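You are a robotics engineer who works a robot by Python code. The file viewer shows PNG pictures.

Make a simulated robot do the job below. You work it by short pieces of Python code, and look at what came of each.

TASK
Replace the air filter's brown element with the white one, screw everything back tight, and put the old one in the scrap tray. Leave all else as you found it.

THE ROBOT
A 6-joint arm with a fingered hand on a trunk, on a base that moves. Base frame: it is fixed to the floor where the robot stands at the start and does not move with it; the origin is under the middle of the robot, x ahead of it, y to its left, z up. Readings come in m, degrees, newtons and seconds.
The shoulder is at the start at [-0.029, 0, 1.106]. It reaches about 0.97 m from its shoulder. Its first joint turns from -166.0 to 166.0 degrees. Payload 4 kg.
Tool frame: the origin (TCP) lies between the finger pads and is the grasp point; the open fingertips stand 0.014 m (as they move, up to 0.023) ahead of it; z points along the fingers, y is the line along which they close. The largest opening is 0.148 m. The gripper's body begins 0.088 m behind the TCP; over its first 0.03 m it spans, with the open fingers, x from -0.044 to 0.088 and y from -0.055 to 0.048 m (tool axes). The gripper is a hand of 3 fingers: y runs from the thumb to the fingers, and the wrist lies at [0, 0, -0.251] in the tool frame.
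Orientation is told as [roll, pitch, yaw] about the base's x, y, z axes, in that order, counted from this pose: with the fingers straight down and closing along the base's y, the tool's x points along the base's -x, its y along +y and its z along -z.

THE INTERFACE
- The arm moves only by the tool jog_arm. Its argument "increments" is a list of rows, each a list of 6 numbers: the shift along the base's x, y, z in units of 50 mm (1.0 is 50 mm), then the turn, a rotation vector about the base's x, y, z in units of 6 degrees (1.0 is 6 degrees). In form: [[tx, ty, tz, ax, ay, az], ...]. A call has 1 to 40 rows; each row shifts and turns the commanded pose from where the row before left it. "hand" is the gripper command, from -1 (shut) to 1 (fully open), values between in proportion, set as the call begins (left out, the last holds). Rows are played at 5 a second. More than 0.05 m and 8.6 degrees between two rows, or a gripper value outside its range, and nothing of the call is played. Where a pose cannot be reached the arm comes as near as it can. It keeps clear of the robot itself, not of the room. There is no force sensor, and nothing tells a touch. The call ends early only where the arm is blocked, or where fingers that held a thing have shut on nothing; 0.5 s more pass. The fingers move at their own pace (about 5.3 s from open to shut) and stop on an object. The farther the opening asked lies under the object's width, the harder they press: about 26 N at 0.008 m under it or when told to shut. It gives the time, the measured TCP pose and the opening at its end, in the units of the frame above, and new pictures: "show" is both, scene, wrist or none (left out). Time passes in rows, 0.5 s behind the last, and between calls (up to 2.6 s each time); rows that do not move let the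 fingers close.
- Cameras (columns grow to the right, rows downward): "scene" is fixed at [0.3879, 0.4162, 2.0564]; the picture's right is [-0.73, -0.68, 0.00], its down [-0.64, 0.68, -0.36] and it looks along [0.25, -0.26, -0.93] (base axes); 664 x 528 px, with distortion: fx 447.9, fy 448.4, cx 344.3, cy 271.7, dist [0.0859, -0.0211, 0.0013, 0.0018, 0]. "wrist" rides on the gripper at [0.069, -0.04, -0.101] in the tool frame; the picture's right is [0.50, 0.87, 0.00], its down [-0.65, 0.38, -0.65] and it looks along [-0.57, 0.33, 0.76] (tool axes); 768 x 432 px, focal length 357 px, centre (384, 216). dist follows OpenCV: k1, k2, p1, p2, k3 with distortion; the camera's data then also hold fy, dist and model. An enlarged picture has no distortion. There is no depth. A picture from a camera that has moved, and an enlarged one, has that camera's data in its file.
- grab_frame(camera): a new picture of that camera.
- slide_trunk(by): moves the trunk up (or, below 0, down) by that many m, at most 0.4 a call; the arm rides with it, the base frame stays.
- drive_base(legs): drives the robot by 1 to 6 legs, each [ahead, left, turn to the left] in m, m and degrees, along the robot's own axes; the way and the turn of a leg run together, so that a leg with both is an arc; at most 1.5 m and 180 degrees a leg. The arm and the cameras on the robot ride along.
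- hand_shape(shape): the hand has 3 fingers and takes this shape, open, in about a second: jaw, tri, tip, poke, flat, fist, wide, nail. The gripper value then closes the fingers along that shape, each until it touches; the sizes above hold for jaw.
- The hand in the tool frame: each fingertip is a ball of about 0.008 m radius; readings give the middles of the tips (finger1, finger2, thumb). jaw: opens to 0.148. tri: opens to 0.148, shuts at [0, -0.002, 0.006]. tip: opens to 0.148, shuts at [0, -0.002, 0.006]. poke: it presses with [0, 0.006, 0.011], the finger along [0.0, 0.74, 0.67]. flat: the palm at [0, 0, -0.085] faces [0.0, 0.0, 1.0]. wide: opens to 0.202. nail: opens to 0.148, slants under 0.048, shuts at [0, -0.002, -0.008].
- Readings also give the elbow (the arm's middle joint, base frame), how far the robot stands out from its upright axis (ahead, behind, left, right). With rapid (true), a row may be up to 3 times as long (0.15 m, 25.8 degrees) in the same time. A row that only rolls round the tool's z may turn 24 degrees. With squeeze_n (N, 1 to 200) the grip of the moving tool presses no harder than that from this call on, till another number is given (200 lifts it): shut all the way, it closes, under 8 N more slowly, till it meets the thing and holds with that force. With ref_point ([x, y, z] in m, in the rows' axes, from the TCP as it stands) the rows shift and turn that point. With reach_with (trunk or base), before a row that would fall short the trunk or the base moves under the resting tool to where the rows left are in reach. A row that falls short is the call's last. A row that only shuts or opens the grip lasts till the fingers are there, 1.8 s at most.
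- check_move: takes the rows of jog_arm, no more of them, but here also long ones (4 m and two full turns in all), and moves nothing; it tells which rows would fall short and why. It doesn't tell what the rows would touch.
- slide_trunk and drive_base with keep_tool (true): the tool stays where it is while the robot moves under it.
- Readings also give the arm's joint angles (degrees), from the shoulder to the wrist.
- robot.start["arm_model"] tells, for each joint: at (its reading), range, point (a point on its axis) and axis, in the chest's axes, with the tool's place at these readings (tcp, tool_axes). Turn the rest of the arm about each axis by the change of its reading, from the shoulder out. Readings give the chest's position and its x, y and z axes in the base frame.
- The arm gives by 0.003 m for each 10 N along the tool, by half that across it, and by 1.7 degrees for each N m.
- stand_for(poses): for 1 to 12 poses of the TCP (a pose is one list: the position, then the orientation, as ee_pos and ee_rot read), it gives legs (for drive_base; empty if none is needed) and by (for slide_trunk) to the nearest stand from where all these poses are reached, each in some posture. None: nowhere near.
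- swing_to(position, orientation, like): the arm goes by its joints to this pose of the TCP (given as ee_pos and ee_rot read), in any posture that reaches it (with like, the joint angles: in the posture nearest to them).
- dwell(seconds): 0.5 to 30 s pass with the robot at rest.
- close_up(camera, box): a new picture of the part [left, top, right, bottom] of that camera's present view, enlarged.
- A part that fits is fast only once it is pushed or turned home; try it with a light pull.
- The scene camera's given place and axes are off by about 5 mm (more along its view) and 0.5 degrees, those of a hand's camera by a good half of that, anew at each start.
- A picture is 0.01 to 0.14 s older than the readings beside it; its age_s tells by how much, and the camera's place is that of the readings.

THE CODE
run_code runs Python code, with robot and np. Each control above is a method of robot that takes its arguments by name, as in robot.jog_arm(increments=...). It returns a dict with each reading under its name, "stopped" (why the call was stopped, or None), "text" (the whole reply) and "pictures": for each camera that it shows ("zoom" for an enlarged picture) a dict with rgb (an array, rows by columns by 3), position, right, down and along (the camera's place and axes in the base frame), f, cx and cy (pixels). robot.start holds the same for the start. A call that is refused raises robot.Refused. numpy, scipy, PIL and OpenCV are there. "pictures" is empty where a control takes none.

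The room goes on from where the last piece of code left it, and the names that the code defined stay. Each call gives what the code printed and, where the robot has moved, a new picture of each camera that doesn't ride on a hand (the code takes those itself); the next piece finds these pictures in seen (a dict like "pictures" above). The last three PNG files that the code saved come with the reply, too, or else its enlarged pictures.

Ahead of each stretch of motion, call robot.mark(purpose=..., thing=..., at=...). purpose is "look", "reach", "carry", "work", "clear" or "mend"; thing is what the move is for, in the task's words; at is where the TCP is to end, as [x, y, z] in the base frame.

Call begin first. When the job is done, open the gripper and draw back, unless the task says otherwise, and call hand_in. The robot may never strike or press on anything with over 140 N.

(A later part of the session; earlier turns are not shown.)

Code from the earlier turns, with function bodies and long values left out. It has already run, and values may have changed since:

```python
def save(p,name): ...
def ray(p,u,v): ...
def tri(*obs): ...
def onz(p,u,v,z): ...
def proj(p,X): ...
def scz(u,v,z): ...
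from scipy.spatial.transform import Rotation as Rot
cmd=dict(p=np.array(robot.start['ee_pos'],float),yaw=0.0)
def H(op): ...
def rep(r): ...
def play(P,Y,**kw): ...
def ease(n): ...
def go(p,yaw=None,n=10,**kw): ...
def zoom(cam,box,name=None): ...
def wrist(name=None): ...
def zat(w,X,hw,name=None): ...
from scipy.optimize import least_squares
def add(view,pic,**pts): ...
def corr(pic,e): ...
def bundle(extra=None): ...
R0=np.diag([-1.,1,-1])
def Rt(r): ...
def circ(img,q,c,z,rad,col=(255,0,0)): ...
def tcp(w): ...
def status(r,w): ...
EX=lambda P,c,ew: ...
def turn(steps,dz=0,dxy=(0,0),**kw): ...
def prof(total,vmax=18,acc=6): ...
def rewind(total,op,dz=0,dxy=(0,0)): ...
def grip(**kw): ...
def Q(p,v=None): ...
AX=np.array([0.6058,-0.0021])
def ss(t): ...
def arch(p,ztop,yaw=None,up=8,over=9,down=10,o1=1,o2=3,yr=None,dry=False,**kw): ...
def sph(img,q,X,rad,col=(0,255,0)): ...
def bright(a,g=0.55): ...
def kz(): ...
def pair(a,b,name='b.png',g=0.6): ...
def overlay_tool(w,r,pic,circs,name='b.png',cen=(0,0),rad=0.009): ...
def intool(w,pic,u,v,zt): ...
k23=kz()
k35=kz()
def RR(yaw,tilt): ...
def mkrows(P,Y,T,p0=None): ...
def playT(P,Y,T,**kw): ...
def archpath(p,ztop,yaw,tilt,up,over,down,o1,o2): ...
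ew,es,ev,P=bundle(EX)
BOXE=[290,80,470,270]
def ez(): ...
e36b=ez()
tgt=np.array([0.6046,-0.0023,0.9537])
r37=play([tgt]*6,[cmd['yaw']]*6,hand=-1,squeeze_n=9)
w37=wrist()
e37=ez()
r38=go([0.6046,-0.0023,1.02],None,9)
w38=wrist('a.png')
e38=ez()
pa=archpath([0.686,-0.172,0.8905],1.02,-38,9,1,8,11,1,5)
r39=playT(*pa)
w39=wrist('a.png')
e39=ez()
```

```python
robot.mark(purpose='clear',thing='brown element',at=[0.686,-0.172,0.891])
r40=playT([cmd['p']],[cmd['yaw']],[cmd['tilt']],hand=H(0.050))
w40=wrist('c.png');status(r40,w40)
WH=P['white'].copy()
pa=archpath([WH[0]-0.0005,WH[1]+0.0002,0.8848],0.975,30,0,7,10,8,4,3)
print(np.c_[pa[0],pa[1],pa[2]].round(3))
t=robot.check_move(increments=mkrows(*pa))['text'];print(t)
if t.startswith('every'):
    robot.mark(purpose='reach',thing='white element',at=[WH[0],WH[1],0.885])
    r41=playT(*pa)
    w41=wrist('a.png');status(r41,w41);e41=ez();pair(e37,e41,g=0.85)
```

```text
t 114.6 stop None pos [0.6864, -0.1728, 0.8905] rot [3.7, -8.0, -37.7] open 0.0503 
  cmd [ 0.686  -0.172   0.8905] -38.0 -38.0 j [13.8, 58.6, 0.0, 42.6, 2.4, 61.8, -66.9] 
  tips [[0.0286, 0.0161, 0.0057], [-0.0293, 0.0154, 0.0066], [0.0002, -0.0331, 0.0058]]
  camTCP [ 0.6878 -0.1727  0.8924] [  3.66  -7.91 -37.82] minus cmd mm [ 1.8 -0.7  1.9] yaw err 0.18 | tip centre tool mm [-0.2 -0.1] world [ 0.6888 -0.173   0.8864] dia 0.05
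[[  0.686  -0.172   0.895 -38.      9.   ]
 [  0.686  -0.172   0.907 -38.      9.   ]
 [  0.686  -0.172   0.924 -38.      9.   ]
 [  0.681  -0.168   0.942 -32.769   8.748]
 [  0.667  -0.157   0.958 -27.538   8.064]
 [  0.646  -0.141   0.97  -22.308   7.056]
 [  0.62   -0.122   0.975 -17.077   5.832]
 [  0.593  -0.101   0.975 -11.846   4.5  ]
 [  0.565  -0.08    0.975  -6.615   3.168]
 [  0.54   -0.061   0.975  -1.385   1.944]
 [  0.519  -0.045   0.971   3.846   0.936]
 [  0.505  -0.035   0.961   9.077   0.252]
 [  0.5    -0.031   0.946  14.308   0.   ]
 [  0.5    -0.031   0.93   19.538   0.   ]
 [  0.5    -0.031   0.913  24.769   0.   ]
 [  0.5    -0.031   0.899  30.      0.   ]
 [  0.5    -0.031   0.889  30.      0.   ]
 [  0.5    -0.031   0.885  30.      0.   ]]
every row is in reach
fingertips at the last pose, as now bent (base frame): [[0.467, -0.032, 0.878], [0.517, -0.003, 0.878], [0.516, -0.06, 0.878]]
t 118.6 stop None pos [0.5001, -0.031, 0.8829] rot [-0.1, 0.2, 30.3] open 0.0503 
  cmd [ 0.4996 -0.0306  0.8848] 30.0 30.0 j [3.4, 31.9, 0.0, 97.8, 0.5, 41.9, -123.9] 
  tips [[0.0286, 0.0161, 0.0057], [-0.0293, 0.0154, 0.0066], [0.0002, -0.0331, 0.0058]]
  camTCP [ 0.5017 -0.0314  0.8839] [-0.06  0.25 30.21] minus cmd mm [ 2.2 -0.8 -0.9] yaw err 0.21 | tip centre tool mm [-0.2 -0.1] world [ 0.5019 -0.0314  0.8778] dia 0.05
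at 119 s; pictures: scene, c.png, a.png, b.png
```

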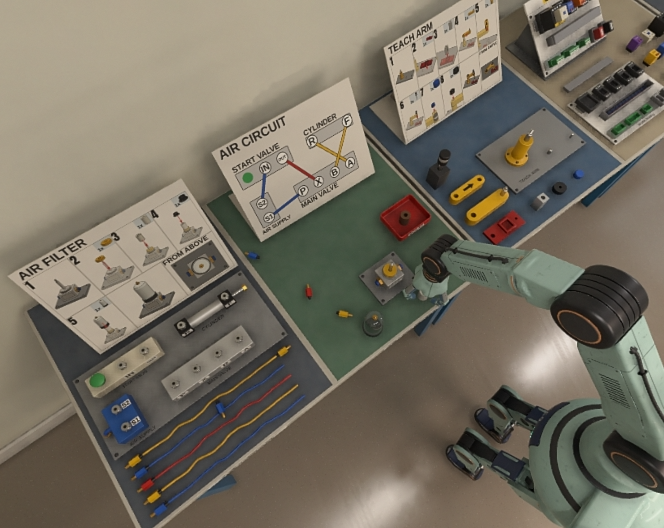

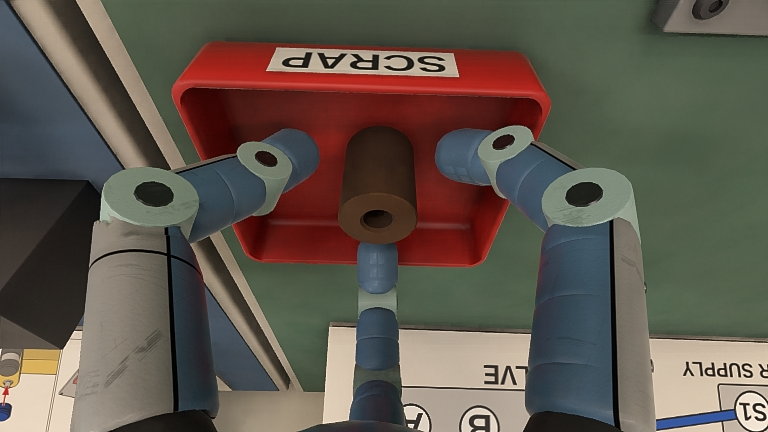

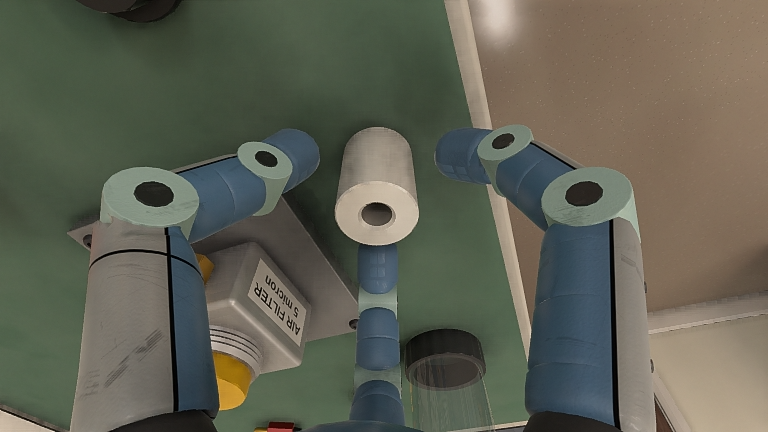

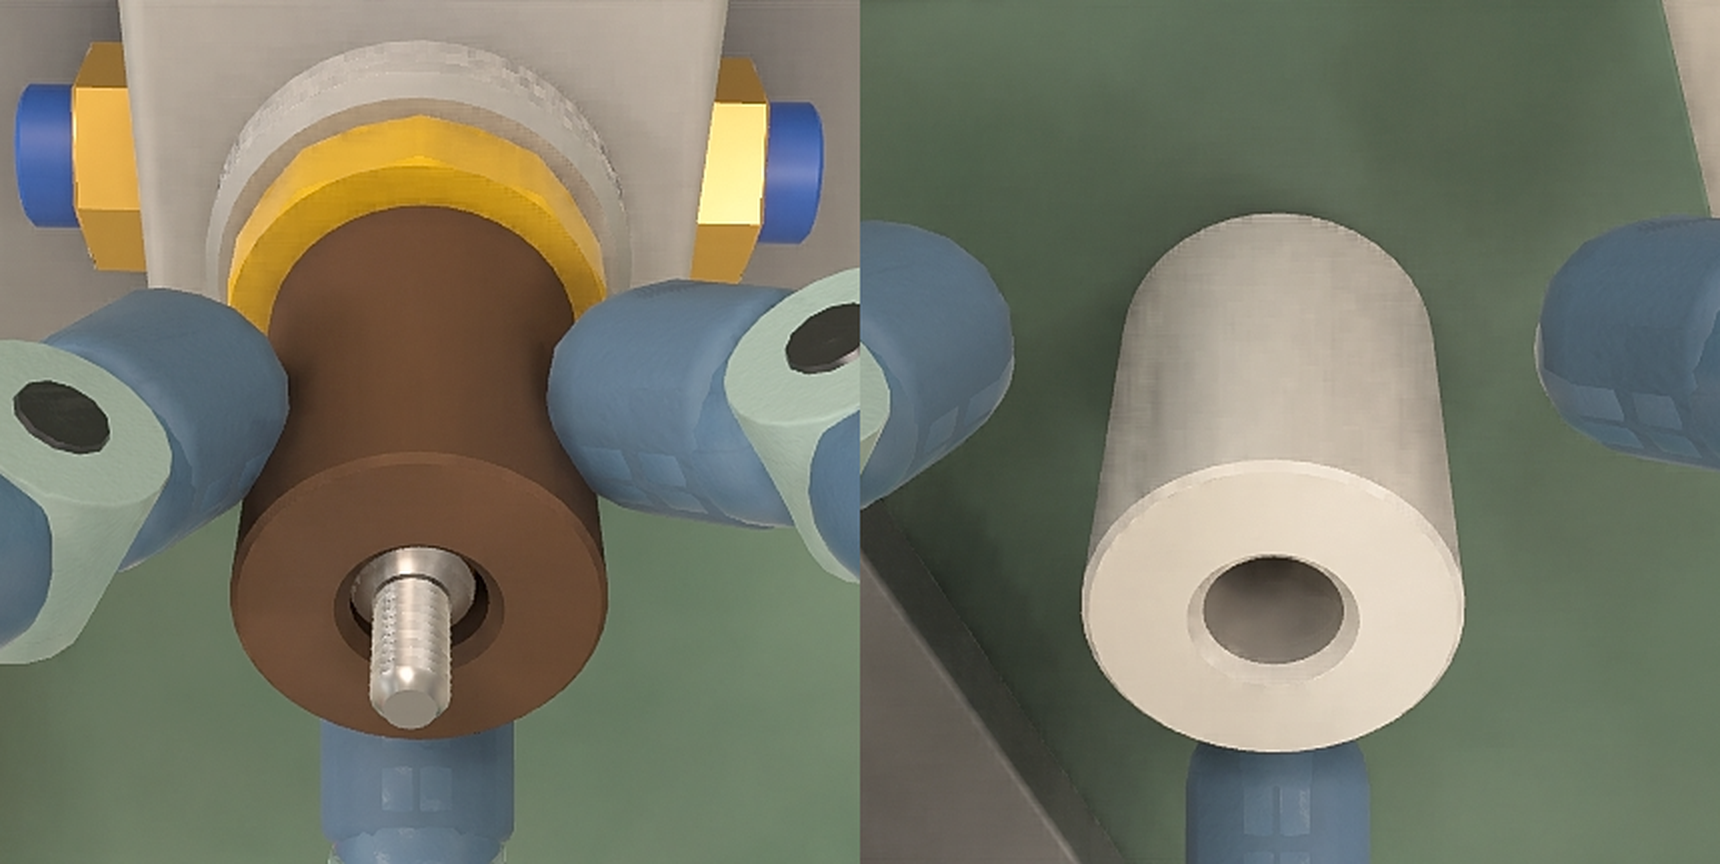

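```python
r42=grip(squeeze_n=9)
w42=wrist();status(r42,w42);e42=ez();pair(e41,e42,'c.png',g=0.85)
if 0.02<r42['opening']<0.034:
    robot.mark(purpose='carry',thing='white element',at=[AX[0],AX[1],0.953])
    arch([0.6049,-0.0019,1.012],1.024,up=11,over=7,down=4,o1=3,o2=3,dry=True)
    r43=arch([0.6049,-0.0019,1.012],1.024,up=11,over=7,down=4,o1=3,o2=3)
    w43=wrist();status(r43,w43);e43=ez();pair(e42,e43,g=0.85);s43=zoom('wrist',[240,0,520,158],'a.png')
```

```text
t 120.4 stop None pos [0.5001, -0.0311, 0.883] rot [-0.1, 0.1, 30.3] open 0.0265 
  cmd [ 0.4996 -0.0306  0.8848] 30.0 30.0 j [3.4, 31.8, 0.0, 97.8, 0.5, 41.9, -123.9] 
  tips [[0.0192, 0.0105, 0.0052], [-0.0183, 0.0113, 0.0046], [-0.0001, -0.0176, 0.0048]]
  camTCP [ 0.5016 -0.0315  0.884 ] [-0.08  0.21 30.18] minus cmd mm [ 2.1 -0.9 -0.8] yaw err 0.18 | tip centre tool mm [0.3 2.8] world [ 0.5    -0.0293  0.8791] dia 0.0248
[[ 0.5   -0.031  0.888 30.   ]
 [ 0.5   -0.031  0.897 30.   ]
 [ 0.5   -0.031  0.91  30.   ]
 [ 0.5   -0.031  0.927 30.   ]
 [ 0.5   -0.031  0.945 30.   ]
 [ 0.5   -0.031  0.964 30.   ]
 [ 0.5   -0.031  0.982 30.   ]
 [ 0.5   -0.031  0.999 30.   ]
 [ 0.505 -0.029  1.012 30.   ]
 [ 0.52  -0.025  1.021 30.   ]
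 [ 0.541 -0.019  1.024 30.   ]
 [ 0.563 -0.013  1.024 30.   ]
 [ 0.584 -0.008  1.022 30.   ]
 [ 0.599 -0.003  1.018 30.   ]
 [ 0.605 -0.002  1.014 30.   ]
 [ 0.605 -0.002  1.012 30.   ]]
t 123.9 stop None pos [0.6058, -0.0029, 1.0095] rot [-0.1, 0.2, 30.3] open 0.0264 
  cmd [ 0.6049 -0.0019  1.012 ] 30.0 30.0 j [0.2, 37.6, 0.0, 62.8, -0.1, 71.1, -120.3] 
  tips [[0.0192, 0.0105, 0.0052], [-0.0183, 0.0113, 0.0046], [-0.0001, -0.0176, 0.0048]]
  camTCP [ 0.6062 -0.002   1.0113] [ 0.04  0.27 30.2 ] minus cmd mm [ 1.3 -0.1 -0.7] yaw err 0.2 | tip centre tool mm [0.3 2.8] world [0.6045 0.0003 1.0064] dia 0.0248
at 124 s; pictures: scene, c.png, b.png, a.png
```

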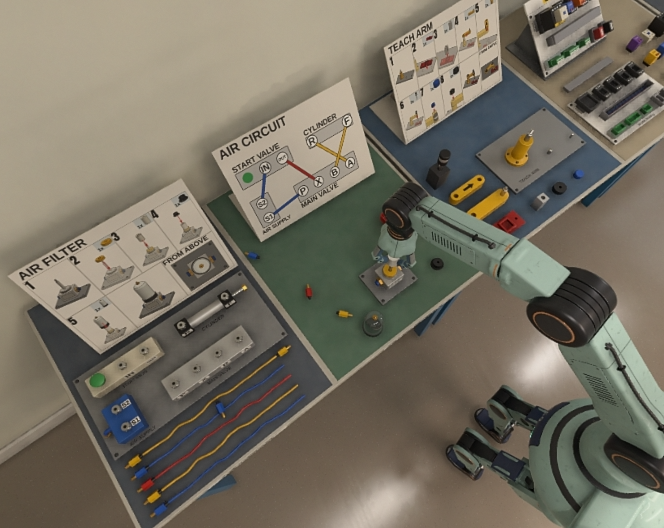

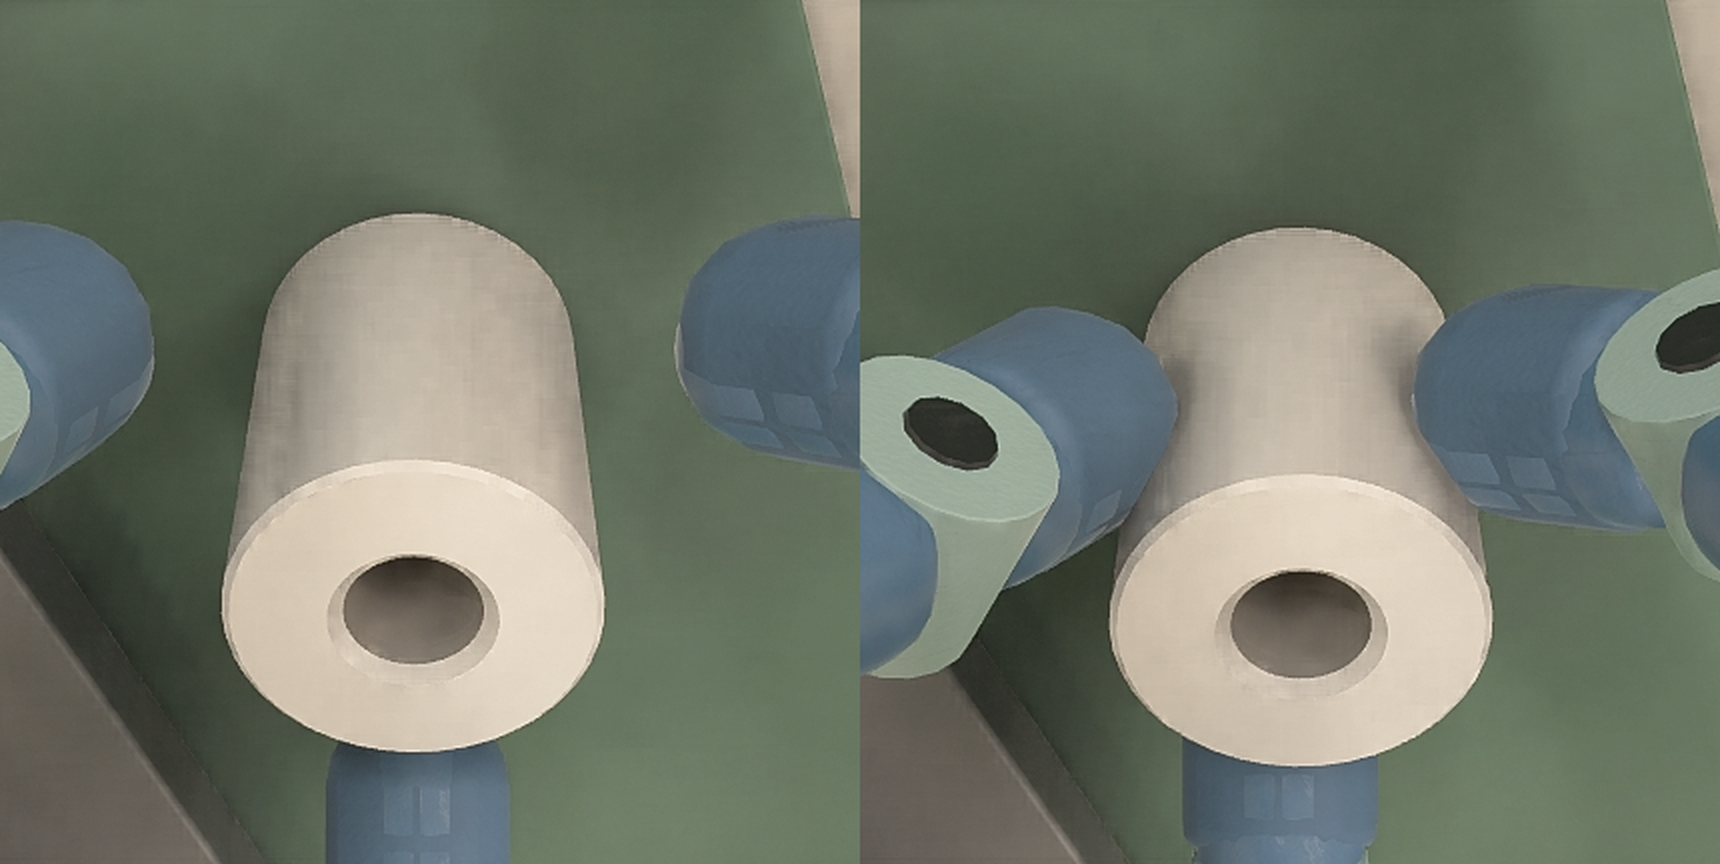

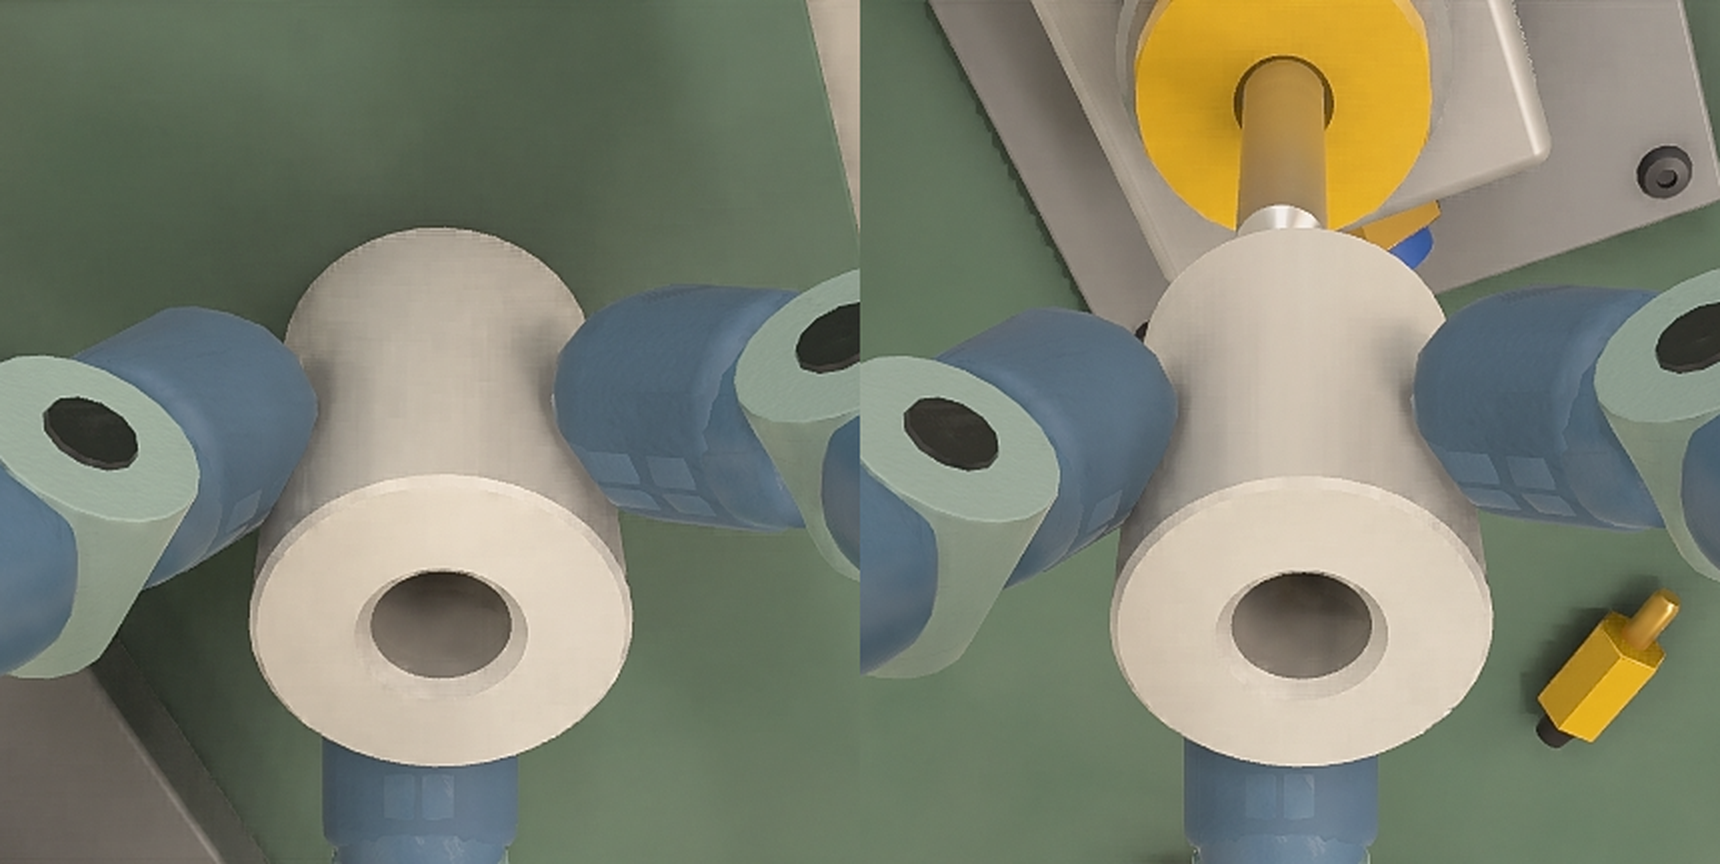

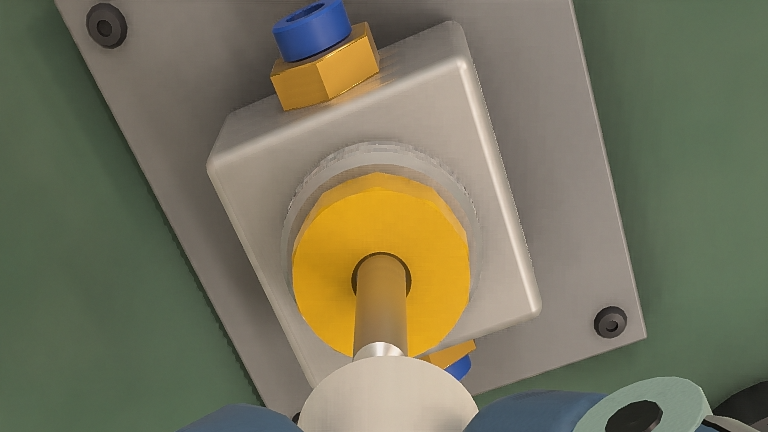

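```python
AX=P['nip'][:2].copy()
def locate(w,obs,sig=1.5):
    def f(e):
        res=[]
        for pic,X,uv in obs: res+=list((proj(corr(pic,ew+e),X)-uv)/sig)
        return np.r_[res,e[:3]/0.0008,e[3:]/np.radians(0.08)]
    s=least_squares(f,np.zeros(6),x_scale=0.001)
    p,R=tcp(corr(w,s.x));print('  locate',p.round(4),'minus cmd',((p-cmd['p'])*1000).round(1),Rot.from_matrix(R@R0).as_euler('xyz',degrees=True).round(2),'res',(s.fun[:-6]*sig).round(1))
    return p,R,s.x
p,R,e=locate(w43,[(s43,P['sFM'],(105,27)),(s43,P['sNP'],(611,324)),(s43,[*AX,0.9172],(381,277))])
def pp(u,v): return 170+(u%860)/2, v/2
for zt in (-0.005,-0.006):
    c=intool(w43,e43,*pp(1302,633),zt);print('white top in tool',c,'world',(p+R@c).round(4),'off mm',(((p+R@c)[:2]-AX)*1000).round(1))
print('brown top in tool',intool(w37,e37,*pp(419,609),-0.004))
print('bottom near edge',intool(w43,e43,*pp(1297,228),0.034),intool(w37,e37,*pp(422,206),0.036))
```

```text
locate [ 0.6068 -0.0017  1.012 ] minus cmd [1.9 0.2 0. ] [ 0.01  0.26 30.18] res [-0.6 -1.3 -0.6 -1.1  0.8  2.7]
white top in tool [ 0.0005  0.0023 -0.005 ] world [0.6052 0.     1.017 ] off mm [-0.7  2. ]
white top in tool [ 0.0013  0.0019 -0.006 ] world [ 0.6048 -0.0007  1.018 ] off mm [-1.2  1.2]
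brown top in tool [ 0.001  -0.0001 -0.004 ]
bottom near edge [ 0.0133 -0.0054  0.034 ] [ 0.0137 -0.0072  0.036 ]
at 124 s; pictures: none, as the robot has not moved
```

```python
def lower(p,n,nxy=2,**kw):
    k=np.arange(1,n+1);p=np.array(p,float)
    xy=cmd['p'][:2]+np.outer(np.clip(k/nxy,0,1),p[:2]-cmd['p'][:2]);z=cmd['p'][2]+ease(n)*(p[2]-cmd['p'][2])
    return play(np.c_[xy,z],[cmd['yaw']]*n,**kw)
r44=lower([0.6057,-0.0035,0.9513],15)
w44=wrist('a.png');status(r44,w44);e44=ez();pair(e43,e44,g=0.85)
```

```text
t 127.0 stop None pos [0.6061, -0.0048, 0.9512] rot [-0.1, 0.2, 30.3] open 0.0256 
  cmd [ 0.6057 -0.0035  0.9513] 30.0 30.0 j [0.4, 40.8, 0.0, 66.9, -0.1, 63.8, -120.5] 
  tips [[0.0181, 0.0107, 0.0051], [-0.0183, 0.0104, 0.0051], [-0.0005, -0.0179, 0.0066]]
  camTCP [ 0.6054 -0.0028  0.9519] [-0.09  0.29 30.26] minus cmd mm [-0.3  0.7  0.6] yaw err 0.26 | tip centre tool mm [-0.   2.1] world [ 0.6044 -0.0009  0.9463] dia 0.0241
at 127 s; pictures: scene, a.png, b.png
```

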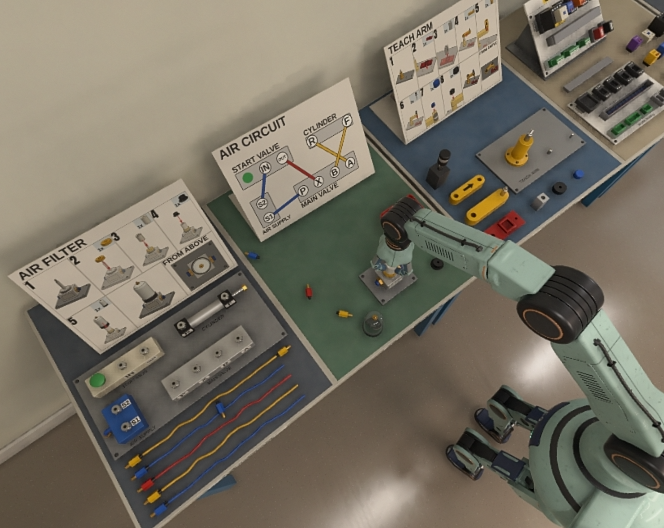

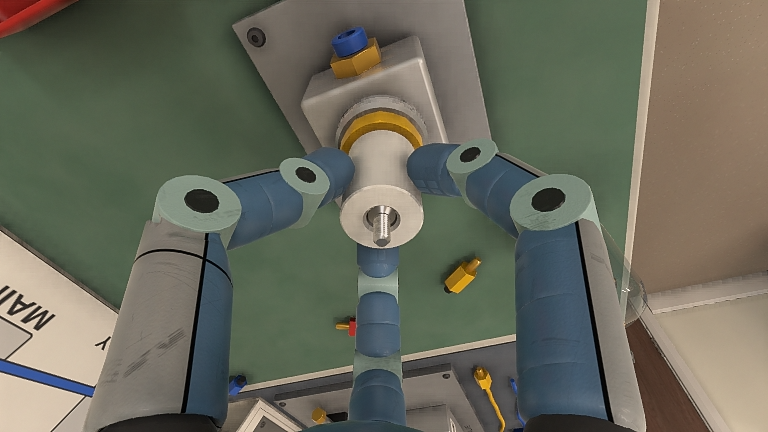

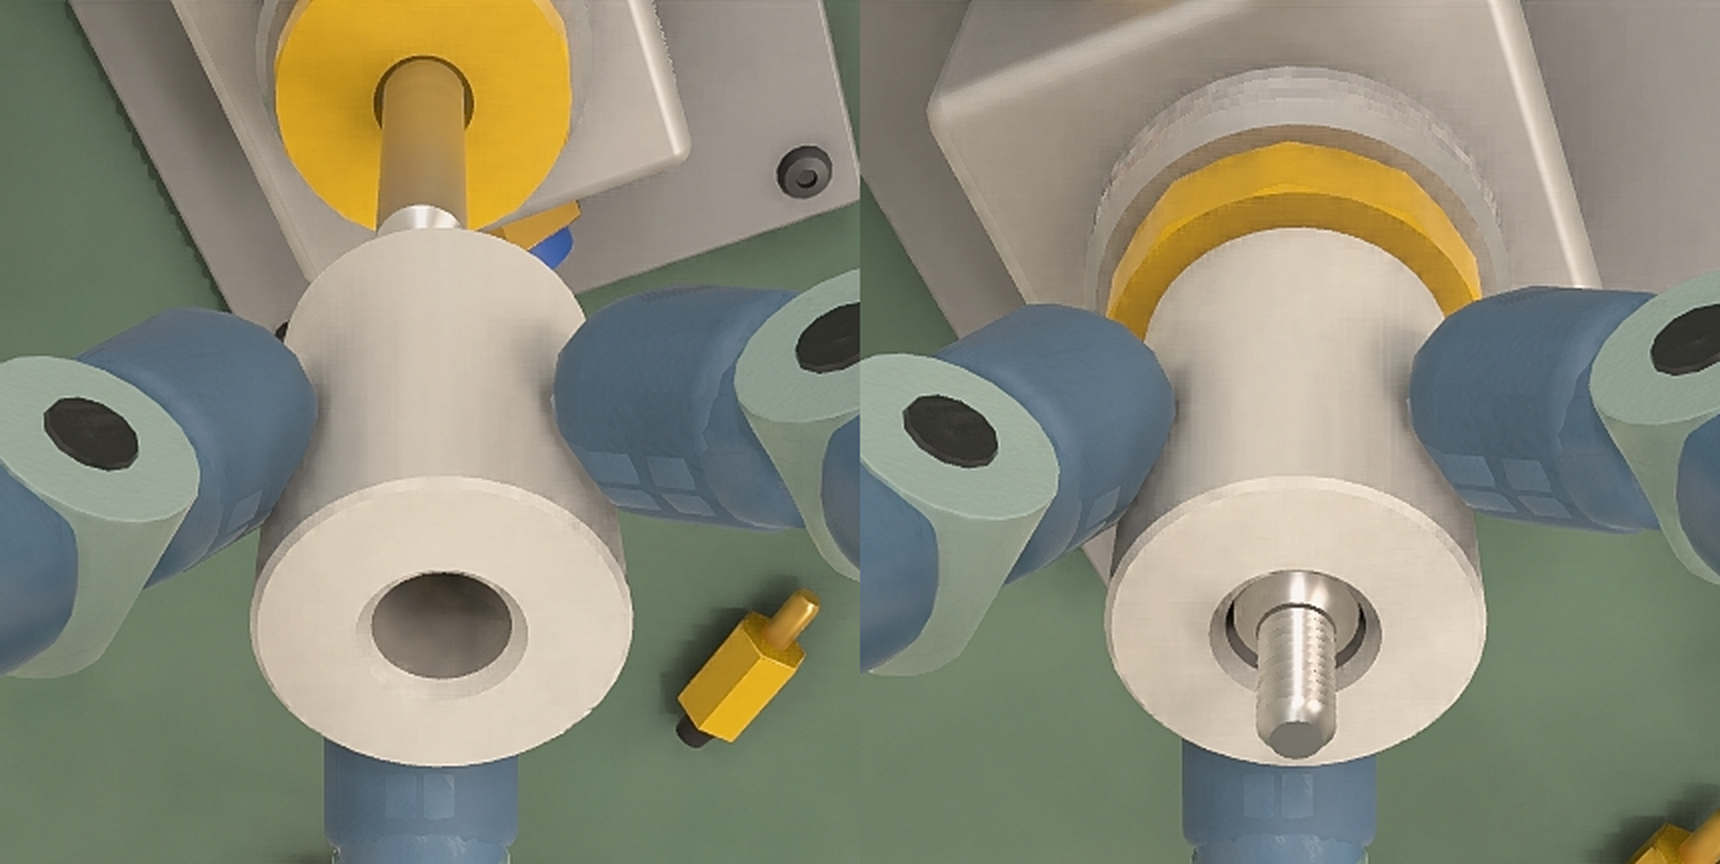

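```python
robot.mark(purpose='clear',thing='white element',at=[AX[0],AX[1],0.952])
r45=play([cmd['p']],[cmd['yaw']],hand=H(0.052))
w45=wrist();status(r45,w45);e45=ez();pair(e36b,e45,'c.png',g=0.85)
NP=onz(Q(k35),*pp(1297,681),0.8657);print(NP)
robot.mark(purpose='reach',thing='black retaining nut',at=[NP[0],NP[1],0.869])
r46=arch([NP[0]-0.0012,NP[1],0.8688],1.0,yaw=55,up=5,over=8,down=10,o1=1,o2=4,yr=(3,-2))
w46=wrist('a.png');status(r46,w46);k46=kz();pair(k23,k46)
```

```text
t 128.2 stop None pos [0.6062, -0.0048, 0.9515] rot [-0.1, 0.1, 30.3] open 0.0522 
  cmd [ 0.6057 -0.0035  0.9513] 30.0 30.0 j [0.4, 40.8, 0.0, 66.9, -0.1, 63.8, -120.5] 
  tips [[0.0287, 0.0176, 0.0055], [-0.0295, 0.0171, 0.0061], [-0.0004, -0.034, 0.0054]]
  camTCP [ 0.6055 -0.0028  0.9522] [-0.12  0.25 30.25] minus cmd mm [-0.2  0.7  0.9] yaw err 0.25 | tip centre tool mm [-0.3 -0.1] world [ 0.6058 -0.0027  0.9466] dia 0.0518
[ 0.5313 -0.1329  0.8657]
t 132.3 stop None pos [0.5299, -0.1332, 0.867] rot [0.0, 0.0, 55.4] open 0.0523 
  cmd [ 0.5301 -0.1329  0.8688] 55.0 55.0 j [13.5, 39.1, 0.0, 86.8, 2.6, 46.0, -160.7] 
  tips [[0.0287, 0.0176, 0.0055], [-0.0295, 0.0171, 0.0061], [-0.0004, -0.034, 0.0054]]
  camTCP [ 0.5306 -0.1323  0.8682] [ 0.02  0.21 55.45] minus cmd mm [ 0.5  0.6 -0.6] yaw err 0.45 | tip centre tool mm [-0.3 -0.1] world [ 0.5308 -0.1322  0.8625] dia 0.0518
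at 132 s; pictures: scene, c.png, a.png, b.png
```

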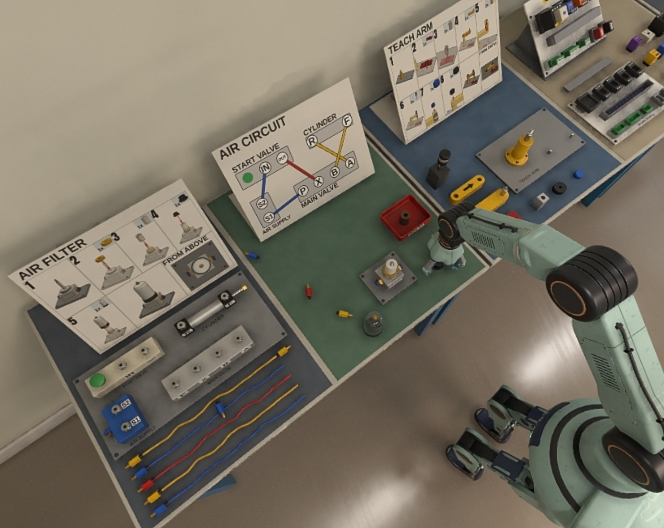

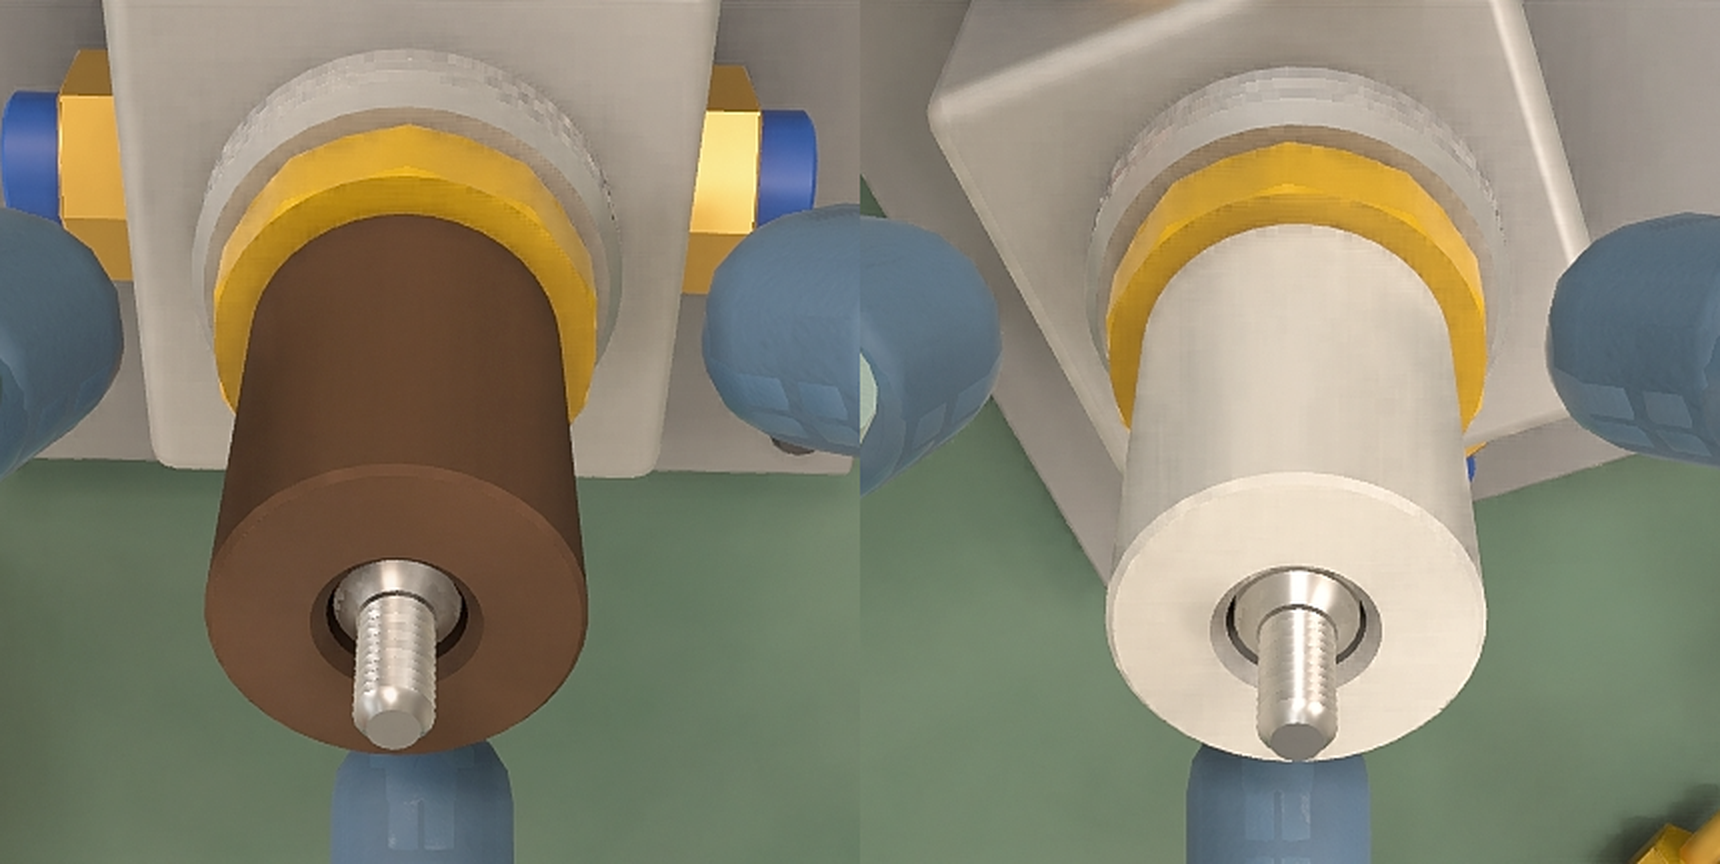

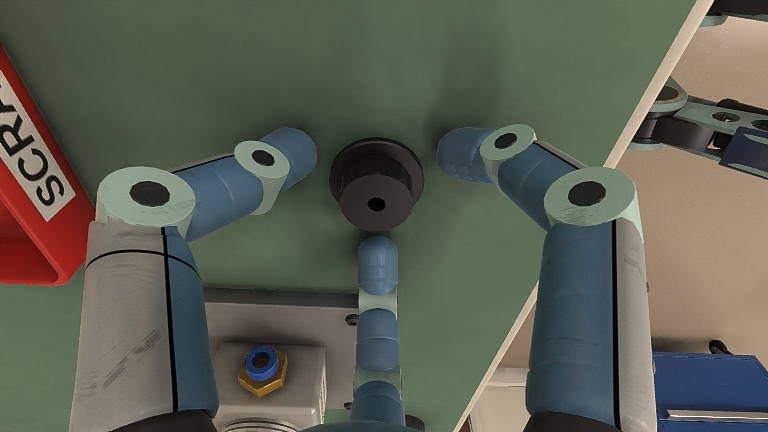

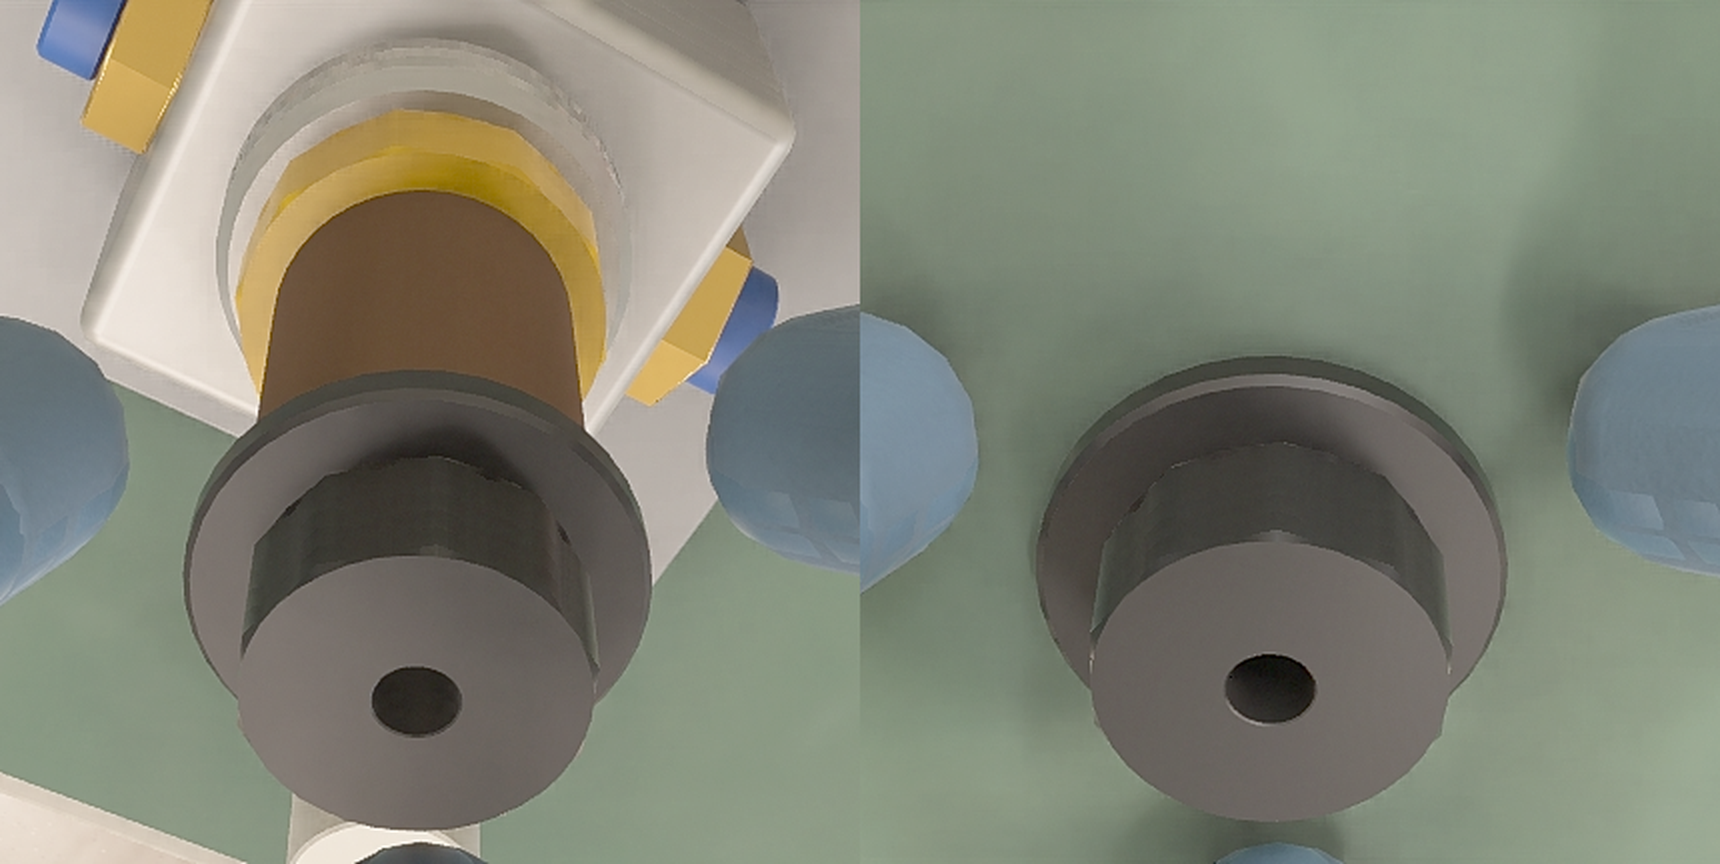

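```python
r47=grip(squeeze_n=12)
w47=wrist();status(r47,w47);k47=kz();pair(k46,k47)
```

```text
t 134.1 stop None pos [0.5308, -0.1343, 0.8699] rot [0.0, 0.0, 55.4] open 0.0249 
  cmd [ 0.5301 -0.1329  0.8688] 55.0 55.0 j [13.6, 38.9, 0.0, 86.8, 2.7, 46.0, -160.8] 
  tips [[0.0192, 0.011, 0.0049], [-0.0167, 0.01, 0.0048], [-0.0003, -0.017, 0.0044]]
  camTCP [ 0.5308 -0.1315  0.8702] [ 0.06  0.05 55.41] minus cmd mm [0.7 1.4 1.4] yaw err 0.41 | tip centre tool mm [1.5 2.6] world [ 0.5278 -0.1312  0.8655] dia 0.0233
at 134 s; pictures: scene, b.png
```

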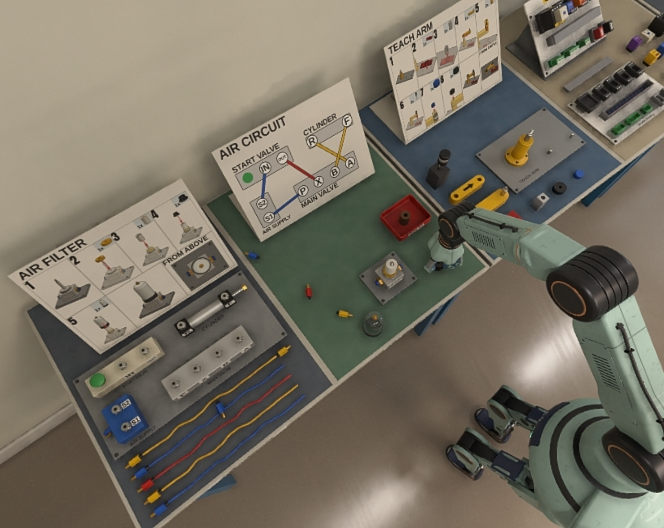

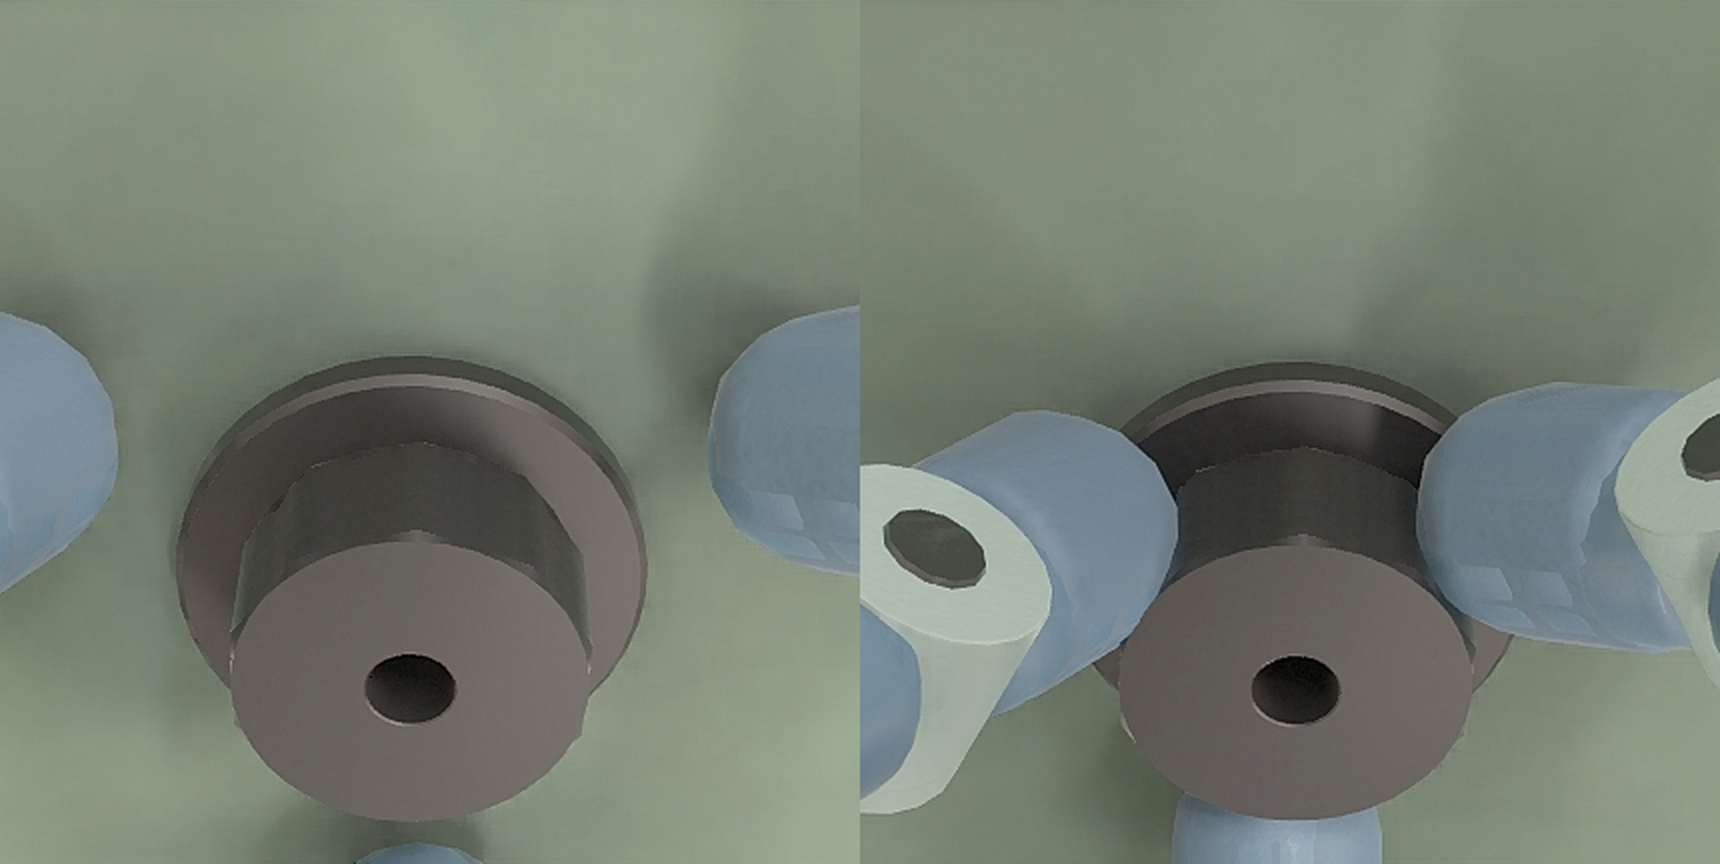

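```python
robot.mark(purpose='carry',thing='black retaining nut',at=[0.607,-0.002,0.981])
r48=arch([0.6069,-0.0021,0.994],1.005,yaw=78,up=11,over=8,down=4,o1=4,o2=3)
w48=wrist();status(r48,w48);k48=kz();pair(k47,k48);s48=zoom('wrist',[240,0,520,158],'a.png')
```

```text
t 137.6 stop None pos [0.6059, -0.0027, 0.9932] rot [-0.1, -0.2, 78.1] open 0.024 
  cmd [ 0.6069 -0.0021  0.994 ] 78.0 78.0 j [0.2, 38.3, 0.0, 64.5, 0.1, 68.6, -168.4] 
  tips [[0.0185, 0.0114, 0.0059], [-0.0176, 0.0115, 0.007], [-0.0003, -0.017, 0.0044]]
  camTCP [ 0.6074 -0.0009  0.9953] [-0.19 -0.07 78.05] minus cmd mm [0.5 1.2 1.3] yaw err 0.05 | tip centre tool mm [0.4 2.9] world [ 0.6045 -0.0007  0.9896] dia 0.0239
at 138 s; pictures: scene, b.png, a.png
```

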